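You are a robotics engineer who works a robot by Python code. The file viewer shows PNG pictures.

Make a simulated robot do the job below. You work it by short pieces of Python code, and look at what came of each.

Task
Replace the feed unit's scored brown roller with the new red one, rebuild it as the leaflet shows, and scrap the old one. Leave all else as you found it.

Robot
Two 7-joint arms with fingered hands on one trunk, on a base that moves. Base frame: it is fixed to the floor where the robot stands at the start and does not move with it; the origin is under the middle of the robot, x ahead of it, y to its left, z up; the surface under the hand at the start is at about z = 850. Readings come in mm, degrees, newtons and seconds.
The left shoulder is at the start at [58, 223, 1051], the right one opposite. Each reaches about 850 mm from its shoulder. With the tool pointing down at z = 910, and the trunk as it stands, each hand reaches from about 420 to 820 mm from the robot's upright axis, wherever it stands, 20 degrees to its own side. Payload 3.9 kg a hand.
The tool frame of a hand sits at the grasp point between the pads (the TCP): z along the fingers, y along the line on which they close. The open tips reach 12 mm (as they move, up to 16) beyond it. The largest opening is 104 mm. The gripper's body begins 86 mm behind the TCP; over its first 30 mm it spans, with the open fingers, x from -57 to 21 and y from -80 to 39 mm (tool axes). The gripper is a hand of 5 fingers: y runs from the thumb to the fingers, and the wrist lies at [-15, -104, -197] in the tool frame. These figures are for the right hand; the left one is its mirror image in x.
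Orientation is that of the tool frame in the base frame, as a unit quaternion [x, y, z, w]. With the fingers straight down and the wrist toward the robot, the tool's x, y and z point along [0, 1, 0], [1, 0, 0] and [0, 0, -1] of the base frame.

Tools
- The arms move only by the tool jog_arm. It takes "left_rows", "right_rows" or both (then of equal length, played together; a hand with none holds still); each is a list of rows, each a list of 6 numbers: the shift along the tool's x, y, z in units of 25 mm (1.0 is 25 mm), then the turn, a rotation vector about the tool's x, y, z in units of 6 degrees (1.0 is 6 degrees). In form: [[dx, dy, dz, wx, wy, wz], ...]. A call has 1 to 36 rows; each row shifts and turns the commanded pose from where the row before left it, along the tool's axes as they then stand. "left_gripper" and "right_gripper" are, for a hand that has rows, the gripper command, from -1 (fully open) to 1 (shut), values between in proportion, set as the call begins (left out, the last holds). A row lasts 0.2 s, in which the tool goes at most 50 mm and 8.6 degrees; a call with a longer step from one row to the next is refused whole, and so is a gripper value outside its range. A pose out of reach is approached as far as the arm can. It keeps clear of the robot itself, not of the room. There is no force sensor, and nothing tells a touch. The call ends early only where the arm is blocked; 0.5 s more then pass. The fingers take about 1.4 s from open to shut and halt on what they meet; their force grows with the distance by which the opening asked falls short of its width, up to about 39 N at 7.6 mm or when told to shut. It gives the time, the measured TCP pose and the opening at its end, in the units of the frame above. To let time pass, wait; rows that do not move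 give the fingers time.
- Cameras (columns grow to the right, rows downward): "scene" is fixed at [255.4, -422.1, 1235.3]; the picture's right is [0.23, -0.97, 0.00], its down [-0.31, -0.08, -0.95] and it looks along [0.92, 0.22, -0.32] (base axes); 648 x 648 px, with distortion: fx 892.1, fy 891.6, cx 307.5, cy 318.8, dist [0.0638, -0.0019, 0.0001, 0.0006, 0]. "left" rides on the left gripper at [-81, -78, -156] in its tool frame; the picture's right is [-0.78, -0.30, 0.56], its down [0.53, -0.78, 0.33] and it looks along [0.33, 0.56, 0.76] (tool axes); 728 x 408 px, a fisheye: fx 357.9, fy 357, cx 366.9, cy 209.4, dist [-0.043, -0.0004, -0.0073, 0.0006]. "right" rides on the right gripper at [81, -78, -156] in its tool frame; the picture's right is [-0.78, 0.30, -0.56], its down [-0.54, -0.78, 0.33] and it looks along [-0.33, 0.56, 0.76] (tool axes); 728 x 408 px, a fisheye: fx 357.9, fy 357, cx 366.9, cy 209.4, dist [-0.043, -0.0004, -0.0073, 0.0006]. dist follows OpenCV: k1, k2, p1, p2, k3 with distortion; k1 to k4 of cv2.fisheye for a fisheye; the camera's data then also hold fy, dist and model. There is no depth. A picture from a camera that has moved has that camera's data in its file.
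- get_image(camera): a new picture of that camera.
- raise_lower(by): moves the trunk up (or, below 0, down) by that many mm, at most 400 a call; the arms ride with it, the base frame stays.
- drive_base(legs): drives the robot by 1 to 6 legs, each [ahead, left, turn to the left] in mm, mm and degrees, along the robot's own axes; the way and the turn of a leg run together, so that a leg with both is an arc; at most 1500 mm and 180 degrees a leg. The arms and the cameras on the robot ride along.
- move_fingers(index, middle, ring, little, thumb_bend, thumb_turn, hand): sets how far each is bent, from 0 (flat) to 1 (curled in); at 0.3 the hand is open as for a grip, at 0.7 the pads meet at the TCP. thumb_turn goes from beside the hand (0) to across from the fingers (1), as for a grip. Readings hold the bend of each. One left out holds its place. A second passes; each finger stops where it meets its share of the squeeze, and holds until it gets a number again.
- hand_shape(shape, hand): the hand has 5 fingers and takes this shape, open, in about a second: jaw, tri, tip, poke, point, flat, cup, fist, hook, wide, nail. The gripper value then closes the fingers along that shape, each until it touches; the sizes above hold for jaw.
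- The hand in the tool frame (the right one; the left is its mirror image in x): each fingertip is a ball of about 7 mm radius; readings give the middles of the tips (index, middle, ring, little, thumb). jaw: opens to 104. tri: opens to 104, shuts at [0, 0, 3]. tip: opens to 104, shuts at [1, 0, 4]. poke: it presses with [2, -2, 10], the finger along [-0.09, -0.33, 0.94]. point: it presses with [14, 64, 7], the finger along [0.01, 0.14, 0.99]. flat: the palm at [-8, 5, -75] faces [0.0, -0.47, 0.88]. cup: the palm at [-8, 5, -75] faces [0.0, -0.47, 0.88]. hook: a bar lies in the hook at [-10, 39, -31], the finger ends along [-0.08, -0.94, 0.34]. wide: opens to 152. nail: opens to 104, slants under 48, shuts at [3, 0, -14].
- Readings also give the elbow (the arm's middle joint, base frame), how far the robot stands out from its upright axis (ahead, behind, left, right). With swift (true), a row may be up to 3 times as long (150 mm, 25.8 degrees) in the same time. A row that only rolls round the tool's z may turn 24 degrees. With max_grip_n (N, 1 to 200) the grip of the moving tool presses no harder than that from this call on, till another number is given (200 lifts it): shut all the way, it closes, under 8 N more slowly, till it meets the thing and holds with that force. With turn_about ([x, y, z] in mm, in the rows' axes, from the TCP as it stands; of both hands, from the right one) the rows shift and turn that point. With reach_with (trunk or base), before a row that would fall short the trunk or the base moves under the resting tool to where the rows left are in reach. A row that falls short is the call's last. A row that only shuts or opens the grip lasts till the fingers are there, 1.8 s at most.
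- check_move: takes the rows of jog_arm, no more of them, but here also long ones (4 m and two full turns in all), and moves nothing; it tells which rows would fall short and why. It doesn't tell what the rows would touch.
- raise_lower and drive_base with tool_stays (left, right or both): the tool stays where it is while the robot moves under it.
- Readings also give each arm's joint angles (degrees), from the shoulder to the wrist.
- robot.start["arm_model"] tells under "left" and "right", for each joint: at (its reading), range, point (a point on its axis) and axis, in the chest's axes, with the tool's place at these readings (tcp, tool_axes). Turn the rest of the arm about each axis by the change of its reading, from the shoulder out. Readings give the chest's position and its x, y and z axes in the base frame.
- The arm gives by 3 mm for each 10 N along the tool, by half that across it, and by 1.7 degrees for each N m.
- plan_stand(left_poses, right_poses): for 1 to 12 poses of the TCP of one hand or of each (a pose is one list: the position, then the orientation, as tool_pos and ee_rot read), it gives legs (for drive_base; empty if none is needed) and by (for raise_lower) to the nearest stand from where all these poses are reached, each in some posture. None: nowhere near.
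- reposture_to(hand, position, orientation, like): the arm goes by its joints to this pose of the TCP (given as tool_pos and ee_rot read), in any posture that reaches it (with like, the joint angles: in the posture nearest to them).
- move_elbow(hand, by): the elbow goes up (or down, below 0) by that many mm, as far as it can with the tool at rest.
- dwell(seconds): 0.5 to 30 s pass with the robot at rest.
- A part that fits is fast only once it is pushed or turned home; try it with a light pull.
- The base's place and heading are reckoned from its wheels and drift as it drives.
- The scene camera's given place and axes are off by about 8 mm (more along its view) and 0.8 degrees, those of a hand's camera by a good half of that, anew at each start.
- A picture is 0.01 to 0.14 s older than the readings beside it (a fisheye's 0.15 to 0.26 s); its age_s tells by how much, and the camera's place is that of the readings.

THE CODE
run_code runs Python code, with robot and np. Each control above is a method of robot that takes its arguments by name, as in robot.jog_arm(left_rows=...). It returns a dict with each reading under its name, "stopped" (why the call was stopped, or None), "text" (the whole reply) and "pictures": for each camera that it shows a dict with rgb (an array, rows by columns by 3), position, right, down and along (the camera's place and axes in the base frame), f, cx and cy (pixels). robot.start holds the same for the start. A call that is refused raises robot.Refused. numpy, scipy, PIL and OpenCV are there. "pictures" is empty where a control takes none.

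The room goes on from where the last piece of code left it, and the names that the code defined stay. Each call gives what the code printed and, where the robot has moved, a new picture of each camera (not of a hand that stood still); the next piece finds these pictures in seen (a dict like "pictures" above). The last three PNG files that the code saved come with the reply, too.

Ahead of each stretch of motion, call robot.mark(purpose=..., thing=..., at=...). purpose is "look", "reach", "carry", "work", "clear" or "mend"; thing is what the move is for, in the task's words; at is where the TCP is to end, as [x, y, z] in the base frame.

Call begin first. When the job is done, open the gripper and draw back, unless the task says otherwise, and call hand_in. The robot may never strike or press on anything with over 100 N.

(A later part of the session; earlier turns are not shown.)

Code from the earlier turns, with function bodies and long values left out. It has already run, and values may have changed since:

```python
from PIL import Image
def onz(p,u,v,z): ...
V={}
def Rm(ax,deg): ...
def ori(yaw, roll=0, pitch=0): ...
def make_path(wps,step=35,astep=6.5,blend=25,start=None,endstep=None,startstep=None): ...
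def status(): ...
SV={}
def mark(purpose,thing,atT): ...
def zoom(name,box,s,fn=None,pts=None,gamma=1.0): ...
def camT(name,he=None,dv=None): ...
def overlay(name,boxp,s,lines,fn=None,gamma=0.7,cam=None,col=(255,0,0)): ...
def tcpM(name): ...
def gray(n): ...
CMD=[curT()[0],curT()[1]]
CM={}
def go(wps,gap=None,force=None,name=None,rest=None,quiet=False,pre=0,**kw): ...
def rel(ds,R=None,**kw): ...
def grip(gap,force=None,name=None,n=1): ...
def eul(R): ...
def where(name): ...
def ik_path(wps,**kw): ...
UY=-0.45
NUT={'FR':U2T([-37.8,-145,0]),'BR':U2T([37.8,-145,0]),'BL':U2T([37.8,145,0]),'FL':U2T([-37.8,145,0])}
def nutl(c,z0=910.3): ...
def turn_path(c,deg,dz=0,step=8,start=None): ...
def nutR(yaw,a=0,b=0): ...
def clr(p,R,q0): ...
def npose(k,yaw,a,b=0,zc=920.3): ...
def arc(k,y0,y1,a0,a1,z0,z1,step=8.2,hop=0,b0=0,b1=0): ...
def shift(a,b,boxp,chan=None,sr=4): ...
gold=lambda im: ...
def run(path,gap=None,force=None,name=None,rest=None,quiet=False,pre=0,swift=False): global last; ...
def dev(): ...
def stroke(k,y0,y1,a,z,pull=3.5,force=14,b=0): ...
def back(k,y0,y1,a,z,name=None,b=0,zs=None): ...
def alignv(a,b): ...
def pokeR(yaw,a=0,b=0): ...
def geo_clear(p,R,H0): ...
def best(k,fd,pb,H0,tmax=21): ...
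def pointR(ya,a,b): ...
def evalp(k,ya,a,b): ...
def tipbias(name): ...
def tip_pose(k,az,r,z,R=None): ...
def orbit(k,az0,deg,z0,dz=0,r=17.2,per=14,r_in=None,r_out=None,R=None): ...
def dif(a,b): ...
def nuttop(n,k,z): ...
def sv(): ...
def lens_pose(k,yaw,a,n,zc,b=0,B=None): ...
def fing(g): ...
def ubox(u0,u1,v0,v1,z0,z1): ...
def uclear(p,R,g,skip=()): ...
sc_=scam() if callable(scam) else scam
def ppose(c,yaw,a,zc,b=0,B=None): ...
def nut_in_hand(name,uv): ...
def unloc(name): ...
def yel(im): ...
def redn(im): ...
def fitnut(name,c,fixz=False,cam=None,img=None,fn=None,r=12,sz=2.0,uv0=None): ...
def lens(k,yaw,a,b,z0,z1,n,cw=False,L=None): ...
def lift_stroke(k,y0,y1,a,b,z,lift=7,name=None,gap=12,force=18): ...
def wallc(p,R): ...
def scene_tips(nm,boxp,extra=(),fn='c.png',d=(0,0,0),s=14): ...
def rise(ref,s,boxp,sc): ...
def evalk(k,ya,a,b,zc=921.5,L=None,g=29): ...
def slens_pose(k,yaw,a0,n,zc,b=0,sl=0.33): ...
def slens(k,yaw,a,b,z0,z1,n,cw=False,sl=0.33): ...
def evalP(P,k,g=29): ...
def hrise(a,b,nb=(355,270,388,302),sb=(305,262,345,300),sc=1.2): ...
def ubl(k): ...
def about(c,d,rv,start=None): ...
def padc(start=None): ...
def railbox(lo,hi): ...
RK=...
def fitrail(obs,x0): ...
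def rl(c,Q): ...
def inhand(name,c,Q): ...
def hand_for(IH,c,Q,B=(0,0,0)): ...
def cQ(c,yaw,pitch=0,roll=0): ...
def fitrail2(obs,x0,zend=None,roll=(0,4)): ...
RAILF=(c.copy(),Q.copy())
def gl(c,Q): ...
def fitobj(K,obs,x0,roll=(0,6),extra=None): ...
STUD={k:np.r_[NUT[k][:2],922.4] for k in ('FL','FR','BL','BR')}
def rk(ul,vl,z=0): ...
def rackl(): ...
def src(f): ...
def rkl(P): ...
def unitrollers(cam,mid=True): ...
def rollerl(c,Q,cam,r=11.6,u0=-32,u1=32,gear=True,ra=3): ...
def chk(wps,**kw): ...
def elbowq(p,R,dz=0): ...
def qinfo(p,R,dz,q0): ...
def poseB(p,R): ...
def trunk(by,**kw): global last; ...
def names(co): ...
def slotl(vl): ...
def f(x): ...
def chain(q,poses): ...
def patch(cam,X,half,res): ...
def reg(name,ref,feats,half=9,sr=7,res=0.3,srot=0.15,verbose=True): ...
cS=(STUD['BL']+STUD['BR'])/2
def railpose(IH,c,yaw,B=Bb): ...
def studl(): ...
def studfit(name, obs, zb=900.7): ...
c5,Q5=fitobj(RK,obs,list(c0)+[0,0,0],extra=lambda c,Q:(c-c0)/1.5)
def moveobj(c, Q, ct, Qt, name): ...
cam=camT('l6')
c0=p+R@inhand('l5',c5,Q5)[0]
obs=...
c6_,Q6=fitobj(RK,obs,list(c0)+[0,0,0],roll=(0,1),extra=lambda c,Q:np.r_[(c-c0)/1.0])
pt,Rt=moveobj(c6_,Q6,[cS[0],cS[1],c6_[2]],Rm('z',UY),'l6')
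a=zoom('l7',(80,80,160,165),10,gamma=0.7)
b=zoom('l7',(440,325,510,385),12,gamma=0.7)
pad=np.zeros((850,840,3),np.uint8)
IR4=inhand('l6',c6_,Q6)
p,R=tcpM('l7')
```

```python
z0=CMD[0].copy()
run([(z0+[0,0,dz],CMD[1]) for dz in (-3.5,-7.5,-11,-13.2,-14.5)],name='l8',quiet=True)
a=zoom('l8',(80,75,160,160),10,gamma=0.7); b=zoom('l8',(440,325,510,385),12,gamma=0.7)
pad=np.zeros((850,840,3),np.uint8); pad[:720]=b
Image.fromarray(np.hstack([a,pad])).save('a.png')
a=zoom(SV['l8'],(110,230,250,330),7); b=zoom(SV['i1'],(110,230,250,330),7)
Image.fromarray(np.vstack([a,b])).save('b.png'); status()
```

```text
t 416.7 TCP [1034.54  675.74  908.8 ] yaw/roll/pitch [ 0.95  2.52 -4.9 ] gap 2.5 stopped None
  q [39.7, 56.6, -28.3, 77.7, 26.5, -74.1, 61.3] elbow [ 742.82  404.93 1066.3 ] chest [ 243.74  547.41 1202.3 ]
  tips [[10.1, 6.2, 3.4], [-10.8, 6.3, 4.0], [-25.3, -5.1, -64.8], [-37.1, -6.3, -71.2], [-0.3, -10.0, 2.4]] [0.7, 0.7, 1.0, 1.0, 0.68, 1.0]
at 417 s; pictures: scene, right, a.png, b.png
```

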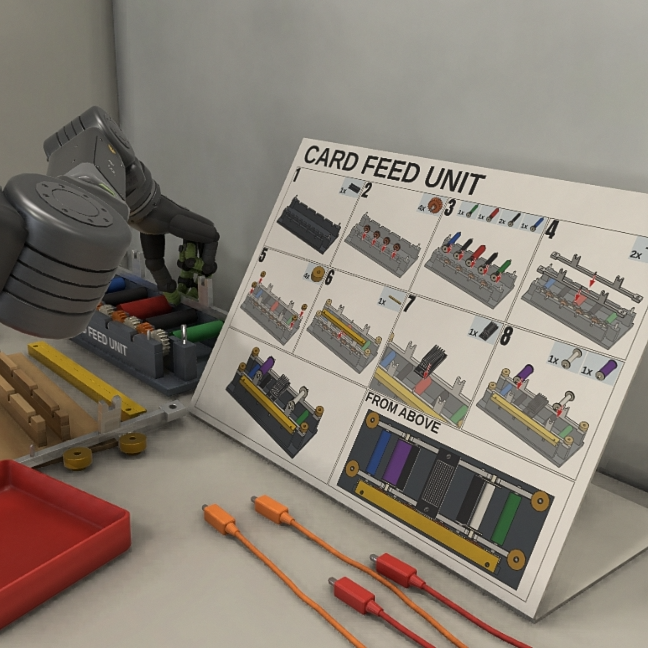

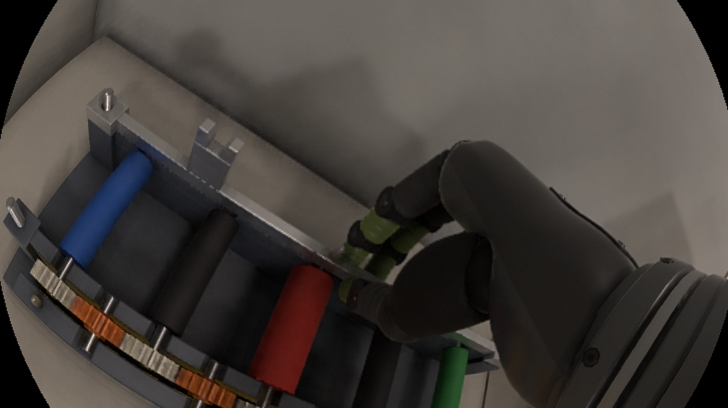

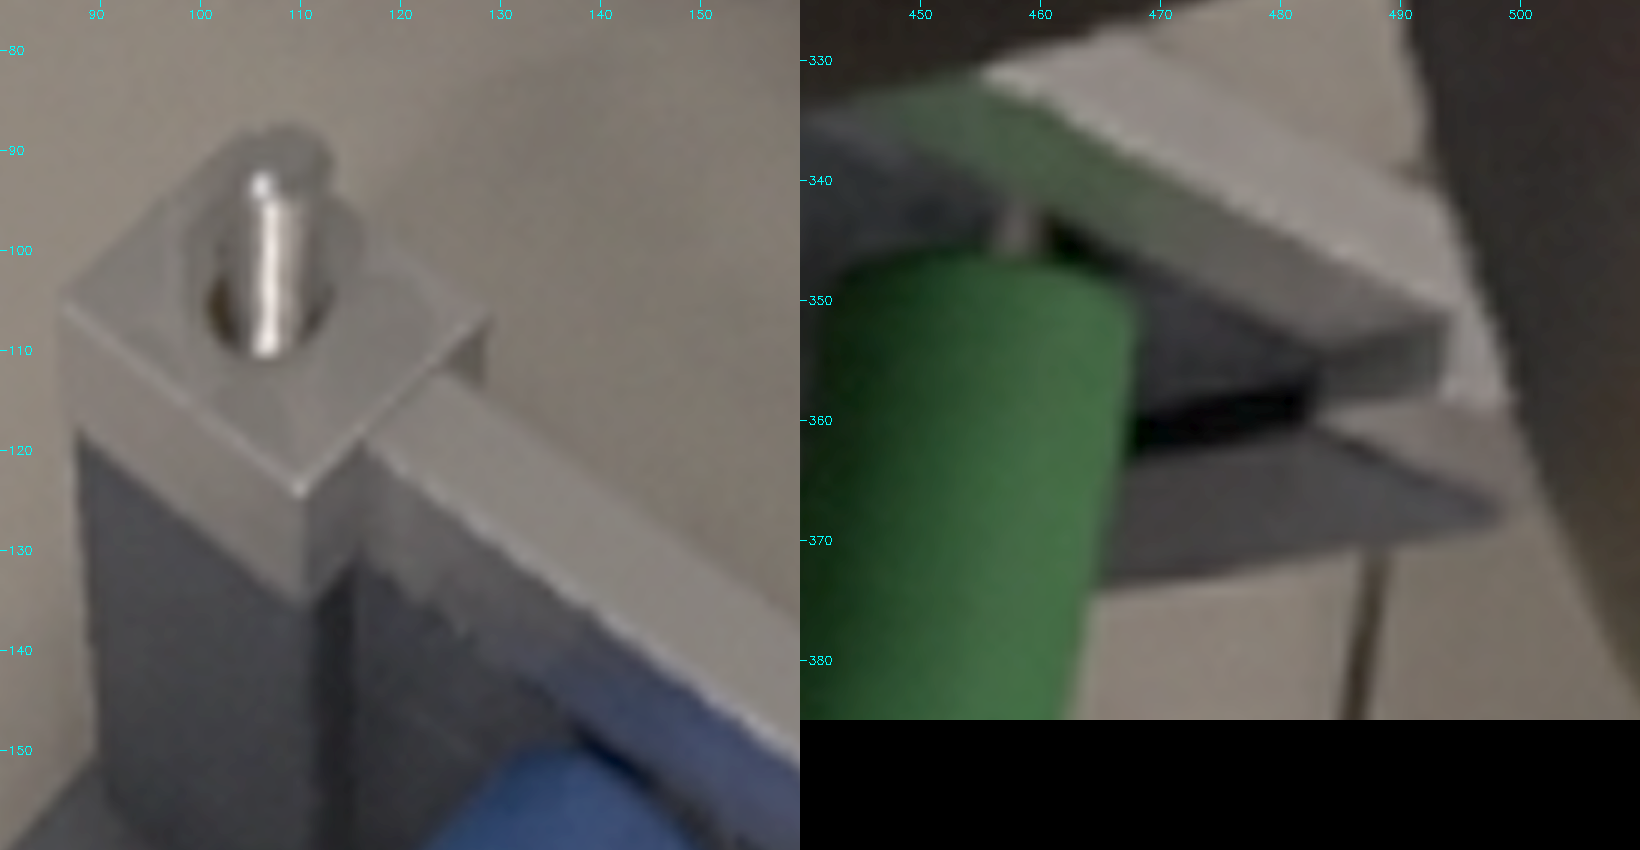

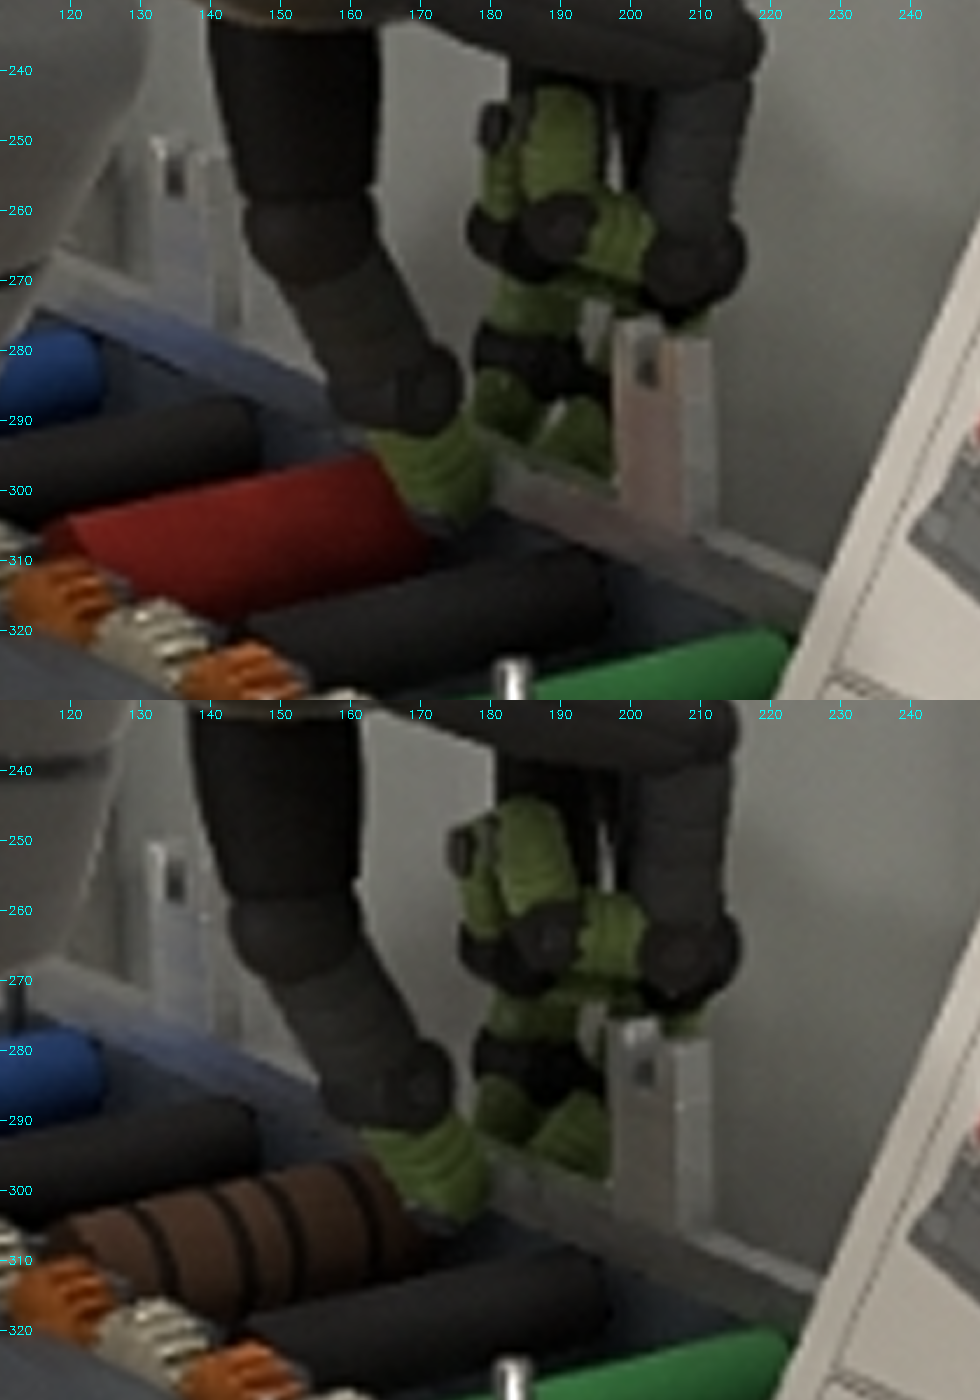

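```python
mark('clear','rear rail',CMD[0]+[0,0,60])
grip(17,name='l9',n=2)
a=zoom(SV['l9'],(0,380,200,480),7); b=zoom('k0',(220,370,330,408),7,gamma=0.8); c=zoom('k2',(210,370,300,408),7,gamma=0.8)
pad=np.zeros((b.shape[0],1400,3),np.uint8); pad[:,:770]=b; pad[:,770:1400]=c
Image.fromarray(np.vstack([a,pad])).save('a.png')
a=zoom(SV['l9'],(110,230,250,330),7); b=zoom(SV['i0'],(110,230,250,330),7)
Image.fromarray(np.vstack([a,b])).save('b.png')
print(RAILF)
for bx in [(345,240,375,258),(340,280,360,305),(100,88,125,110)]: print(shift(V['l3'][0],V['l4'][0],bx))
```

```text
t 418.4 TCP [1034.34  675.84  909.1 ] yaw/roll/pitch [ 1.05  2.47 -4.99] gap 17.3 stopped None
  q [39.7, 56.6, -28.3, 77.7, 26.6, -74.1, 61.3] elbow [ 742.82  404.93 1066.3 ] chest [ 243.58  547.29 1202.3 ]
  tips [[9.8, 14.8, 4.6], [-9.1, 15.1, 4.6], [-24.9, -6.6, -55.8], [-37.0, -8.1, -62.5], [0.0, -16.4, 3.2]] [0.64, 0.64, 0.95, 0.97, 0.63, 1.0]
  read-cmd [ 1.78 -2.94  2.15] [ 0.1  -0.2   0.22]
(array([752.2 , 485.82, 863.44]), array([[ 0.  , -1.  , -0.01],
       [ 1.  ,  0.  , -0.  ],
       [ 0.  , -0.01,  1.  ]]))
(0.26, -0.04, 0.97)
(0.16, -0.03, 0.97)
(1.75, 2.44, 0.97)
at 418 s; pictures: scene, right, a.png, b.png
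```

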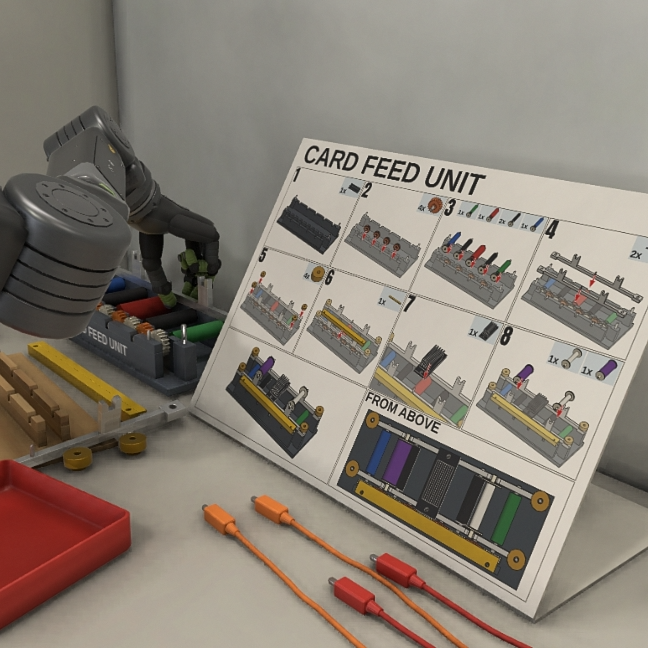

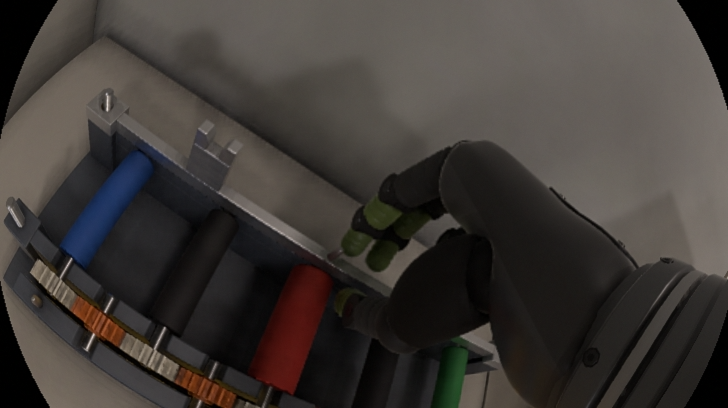

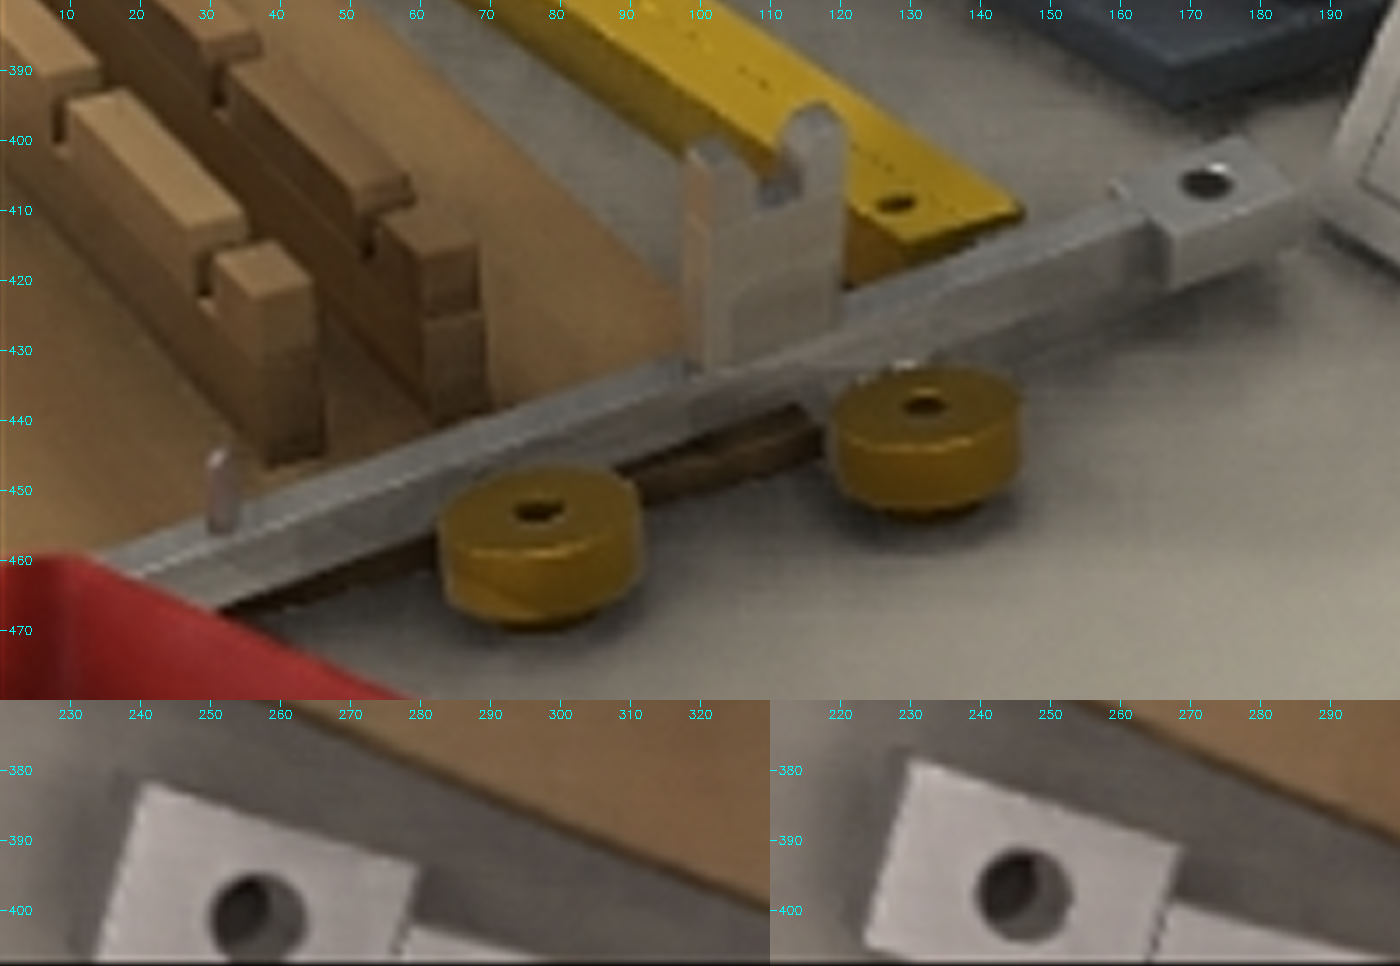

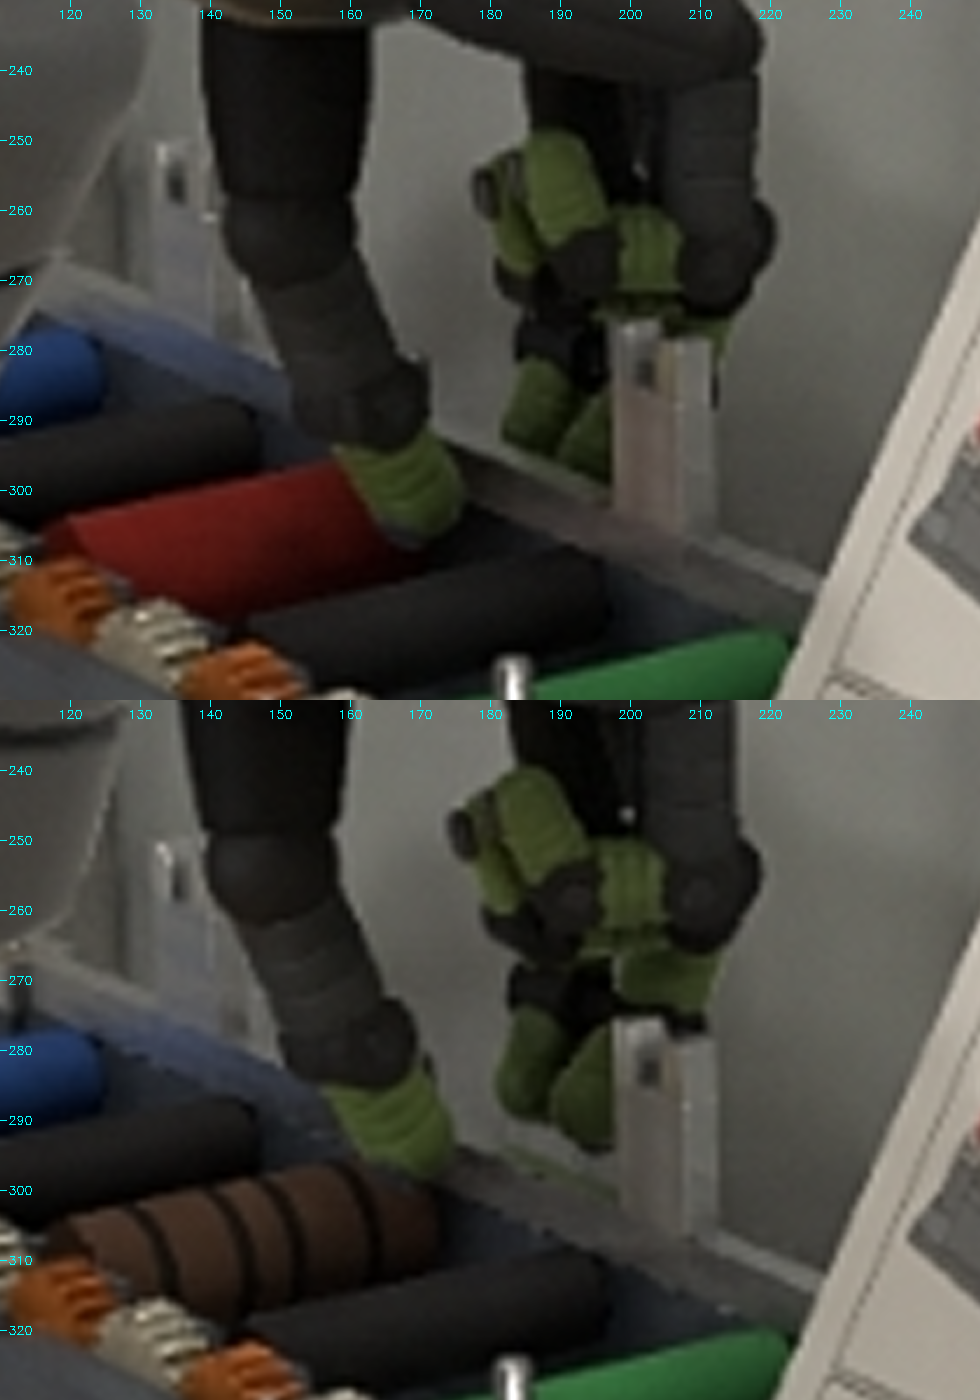

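```python
k0,k2=camT('k0'),camT('k2')
obs=[(sc_,'hR',(172.3,406)),(sc_,'pin',(32,443.8)),(sc_,'pinb',(32,455)),(k0,'hL',(256.8,401.3)),(k2,'hL',(246.2,397.8)),(k2,'cLo+',(229.7,378.5)),(k2,'cLi+',(268.7,391.3)),(k2,'cLo-',(223.3,405)),(sc_,'cRi-',(167.2,413.3)),(sc_,'cRi-b',(167.3,421.5))]
cF,QF=fitobj(RK,obs,[752,486,863.6,90,0,0],roll=(0,1))
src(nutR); print(NUT)
RF=ori(90,4.5)   # roll that levels thumb and fingers
for lab,RR_ in (('grip',RF),):
    for tip in ([8.5,10.5,5.6],[-8.5,10.5,5.6],[0,-11.7,4.1]): print((RR_@tip).round(1))
print('tray corner',onz(sc_,9,459.5,880),'nuts',onz(sc_,77,453,863),onz(sc_,132,438,863))
overlay(SV['l9'],(0,380,200,480),7,rl(cF,QF)+rackl(),'a.png',cam=sc_)
```

```text
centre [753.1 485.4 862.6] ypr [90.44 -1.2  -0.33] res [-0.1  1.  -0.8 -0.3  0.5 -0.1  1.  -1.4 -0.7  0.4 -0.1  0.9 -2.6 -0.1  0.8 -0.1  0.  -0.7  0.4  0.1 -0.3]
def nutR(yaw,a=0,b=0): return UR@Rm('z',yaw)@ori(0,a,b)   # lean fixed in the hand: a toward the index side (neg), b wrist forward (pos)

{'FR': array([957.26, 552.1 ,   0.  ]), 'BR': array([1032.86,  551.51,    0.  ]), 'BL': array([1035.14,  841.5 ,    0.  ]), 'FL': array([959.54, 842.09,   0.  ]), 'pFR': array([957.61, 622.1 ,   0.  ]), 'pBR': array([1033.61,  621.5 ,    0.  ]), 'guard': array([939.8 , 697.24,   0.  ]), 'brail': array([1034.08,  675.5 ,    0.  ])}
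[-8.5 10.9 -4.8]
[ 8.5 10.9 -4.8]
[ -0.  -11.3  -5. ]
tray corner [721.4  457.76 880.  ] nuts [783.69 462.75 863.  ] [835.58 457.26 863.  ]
at 418 s; pictures: a.png
```

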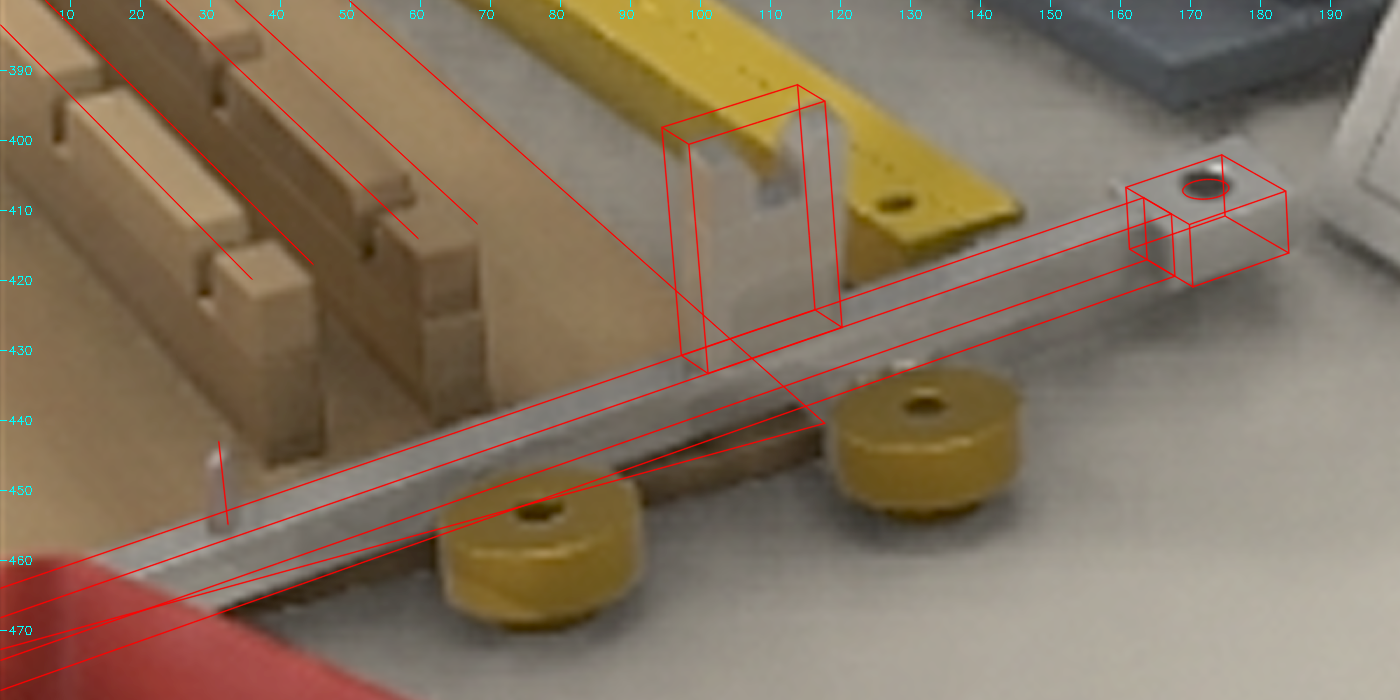

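```python
obs2=obs+[(sc_,'pR1',(102,401.5)),(sc_,'pR2',(116.3,396.3))]
cF,QF=fitobj(RK,obs2,[752,486,863.6,90,0,0],roll=(0,8))
overlay(SV['l9'],(0,380,200,480),7,rl(cF,QF),'a.png',cam=sc_)
# hand square to the rail: same relation as with the rear rail, 11 mm right of centre, pads 2.5 mm under the top edge
RHF=QF@Rm('z',0)@ori(0,0,-4.5)
def pads(p,R,g=7): return np.array([p+R@t for t in ([8.5,g/2+7,5.6],[-8.5,g/2+7,5.6],[0,-g/2-8.2,4.1])])
cc=cF+QF@[0,-11,-2.5]
pF=cc-RHF@[0,-0.6,4.85]
print(eul(RHF),pF); print(pads(pF,RHF).round(1)); print(pads(pF,RHF,15).round(1))
S=fing(15); P=S[:,:3]@RHF.T+pF
print('nut clearance',(np.hypot(np.maximum(np.hypot(P[:,0]-783.7,P[:,1]-462.7)-11.5,0),np.maximum(P[:,2]-863,0))-S[:,3]).min())
print(np.c_[P,S[:,3]].round(0))
Bb=np.array([1.2,-3,1.5])
W=[(CMD[0]+[0,0,62],None),(np.array([900,640,985.]),ori(45)),(pF-Bb+[0,5,85],RHF),(pF-Bb+[0,0,22],RHF)]
ik_path(W,step=38,astep=7); chk(W,step=38,astep=7);
```

```text
centre [752.9 485.1 863.1] ypr [ 90.35  -1.27 -10.28] res [-0.   0.5  0.1  0.3  0.4 -0.5  0.9 -1.4 -0.8  0.4  0.4  0.8 -1.9 -0.   0.  -0.3  0.1  0.1 -0.4  0.1  0.5 -1.  -0.2 -0.2 -1.3]
[90.37 14.78 -1.18] [763.84 484.92 865.71]
[[755.3 496.5 862.8]
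 [772.3 496.6 863.2]
 [764.1 474.7 858.8]]
[[755.3 500.3 863.8]
 [772.3 500.4 864.2]
 [764.1 470.8 857.7]]
nut clearance -0.35260784018758073
[[755. 500. 863.   7.]
 [755. 506. 873.   8.]
 [755. 511. 883.   8.]
 [755. 513. 896.   9.]
 [754. 513. 910.  10.]
 [772. 501. 864.   7.]
 [772. 506. 873.   8.]
 [772. 511. 883.   8.]
 [771. 513. 896.   9.]
 [771. 513. 911.  10.]
 [764. 472. 856.   8.]
 [764. 463. 862.   8.]
 [764. 454. 868.  10.]
 [764. 446. 878.  10.]
 [764. 438. 891.  11.]]
19 rows; leaflet 121 wall 25 ikerr 0.0 end q [  90.  123. -119.  114.  139.  -35.  -87.] elbow [ 584.  150. 1195.]
19 every row is in reach
right fingertips at the last pose, as now bent (base frame): [[905.0, -23.0, 888.0], [920.0, -33.0, 888.0], [912.0, -72.0, 941.0], [920.0, -81.0, 948.0], [895.0, -54.0, 881.0]]
at 418 s; pictures: scene, a.png
```

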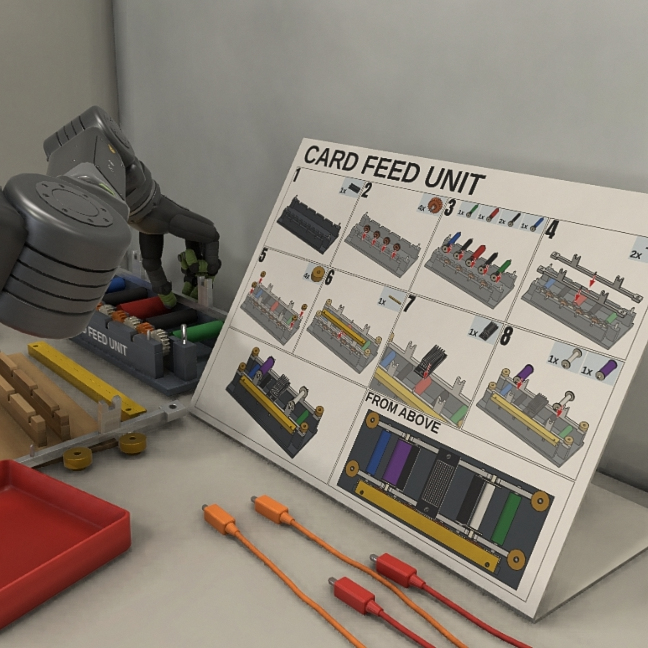

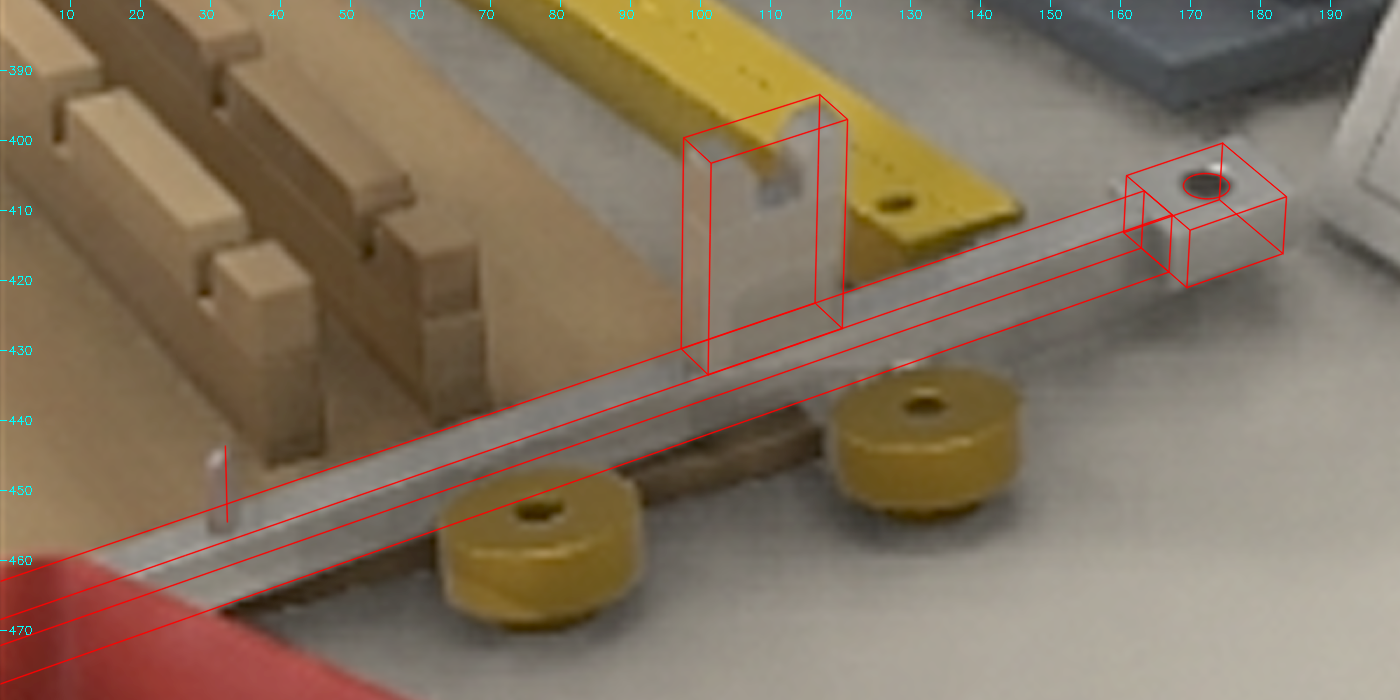

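```python
RHF=Rm('z',90.35)@Rm('x',-1.27)@ori(0,0,-11.3)
cc=cF+QF@[0,-8,-3.4]
pF=cc-RHF@[0,-0.6,4.85]
print(eul(RHF),pF); print(pads(pF,RHF).round(1)); print(pads(pF,RHF,14).round(1))
W=[(CMD[0]+[0,0,62],None),(np.array([900,640,985.]),ori(45)),(pF-Bb+[0,5,85],RHF),(pF-Bb+[0,0,24],RHF)]
path=make_path(W,start=CMD,step=38,astep=7,endstep=6)
run(path[:3],quiet=True)
mark('reach','front rail',pF)
run(path[3:],gap=14,name='m0',rest=3)
cam=camT('m0'); p,R=where('m0')
overlay('m0',(60,60,540,400),3,rl(cF,QF)+rackl(),'a.png')
def padl(p,R,tips):
    out=[]
    for t,r_0 in zip(tips,(7,7,8.2)):
        c=p+R@t; d=c-sc_['position']; d/=np.linalg.norm(d); e1=np.cross(d,[0,0,1]); e1/=np.linalg.norm(e1); e2=np.cross(d,e1); a=np.linspace(0,2*np.pi,30)[:,None]
        out.append(c+r_0*(np.cos(a)*e1+np.sin(a)*e2))
    return out
def tips3(g): return [np.array(t) for t in ([8.5,g/2+7,5.6],[-8.5,g/2+7,5.6],[0,-g/2-8.2,4.1])]
overlay(SV['m0'],(0,380,130,490),9,rl(cF,QF)+padl(p,R,tips3(14)),'b.png',cam=sc_)
```

```text
[90.36 11.31 -1.2 ] [760.86 485.36 864.79]
[[752.4 496.7 861.2]
 [769.4 496.8 861.5]
 [761.1 474.7 858.5]]
[[752.3 500.1 861.8]
 [769.3 500.2 862.2]
 [761.1 471.3 857.8]]
t 423.5 TCP [761.08 484.48 888.4 ] yaw/roll/pitch [90.54 11.2  -1.12] gap 15.9 stopped None
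  q [81.5, 121.6, -113.0, 116.1, 139.0, -33.1, -84.1] elbow [ 593.32  157.98 1217.  ] chest [ 242.88  546.19 1199.7 ]
  tips [[8.6, 13.6, 2.8], [-9.0, 14.6, 3.4], [-24.4, -7.2, -54.9], [-36.5, -7.9, -60.7], [0.1, -15.2, 1.8]] [0.64, 0.65, 0.95, 0.96, 0.63, 1.0]
  read-cmd [ 1.42 -3.88  1.11] [-0.11  0.04  0.18]
m0 true [761.08 484.48 888.4 ] [90.54 11.2  -1.12] true-cmd [ 1.42 -3.88  1.11] [-0.11  0.04  0.18]
at 424 s; pictures: scene, right, a.png, b.png
```

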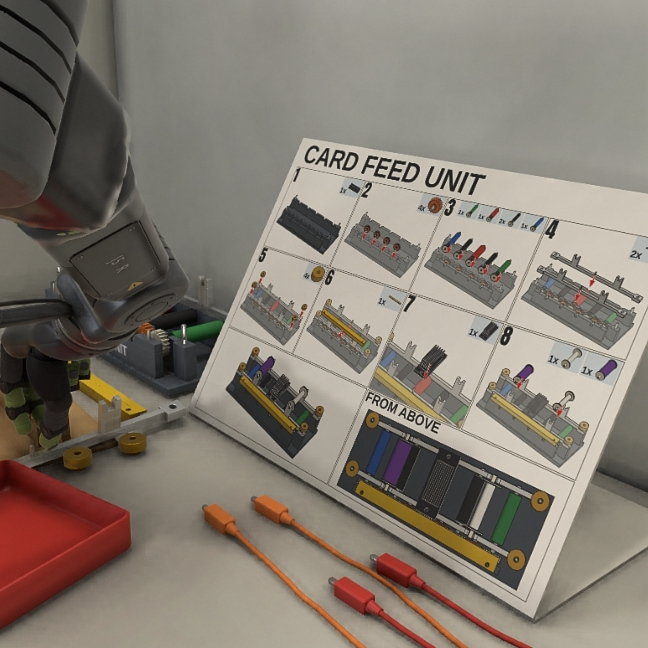

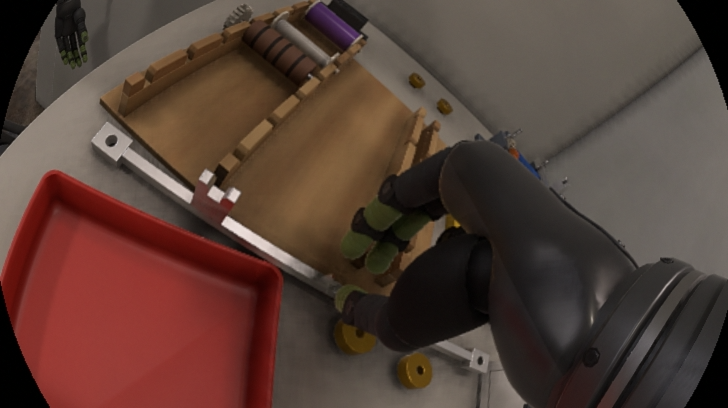

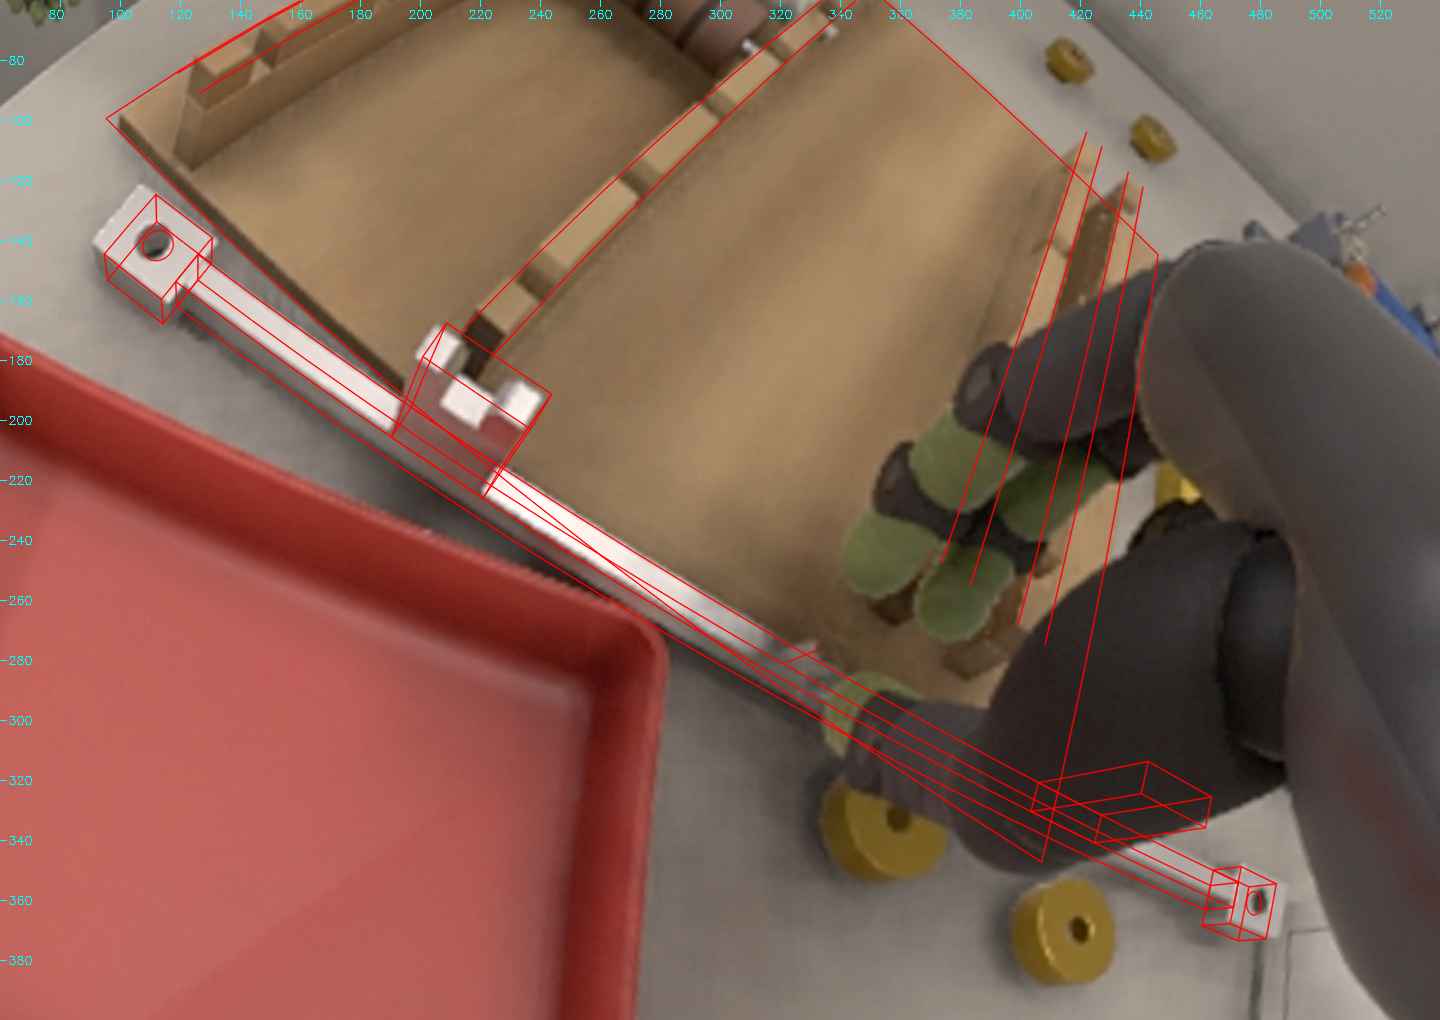

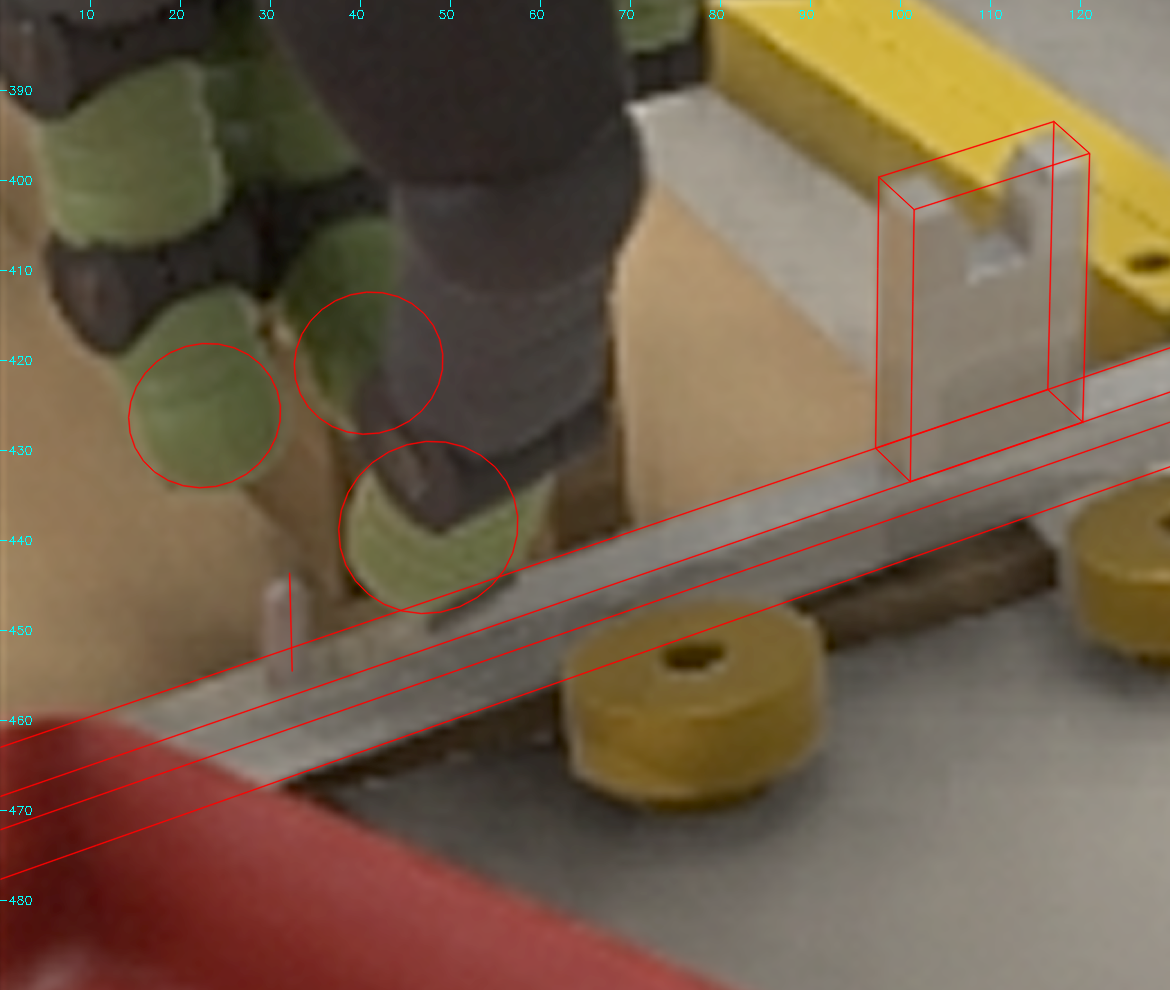

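```python
rel([[-0.2,0.7,-23.0]],step=11,endstep=2.5,name='m1')
cam=camT('m1'); p,R=where('m1')
overlay('m1',(280,200,440,360),8,rl(cF,QF),'a.png')
overlay(SV['m1'],(0,410,110,490),11,rl(cF,QF)+padl(p,R,tips3(14)),'b.png',cam=sc_)
print(pads(p,R,14).round(1))
```

```text
t 425.2 TCP [763.61 486.98 875.8 ] yaw/roll/pitch [90.14 12.79 -1.99] gap 15.7 stopped None
  q [85.5, 120.9, -118.1, 114.2, 140.8, -32.0, -88.0] elbow [ 594.34  158.44 1207.7 ] chest [ 241.3   544.97 1199.5 ]
  tips [[8.6, 13.6, 2.8], [-8.9, 11.8, 3.9], [-24.4, -7.2, -54.9], [-36.5, -7.9, -60.7], [0.1, -15.2, 1.8]] [0.64, 0.67, 0.95, 0.96, 0.63, 1.0]
  read-cmd [ 4.15 -2.08 11.51] [ 1.49 -0.75 -0.17]
m1 true [763.61 486.98 875.8 ] [90.14 12.79 -1.99] true-cmd [ 4.15 -2.08 11.51] [ 1.49 -0.75 -0.17]
[[755.2 501.9 873.1]
 [772.2 501.9 873.7]
 [763.9 473.1 868.4]]
at 425 s; pictures: scene, right, a.png, b.png
```

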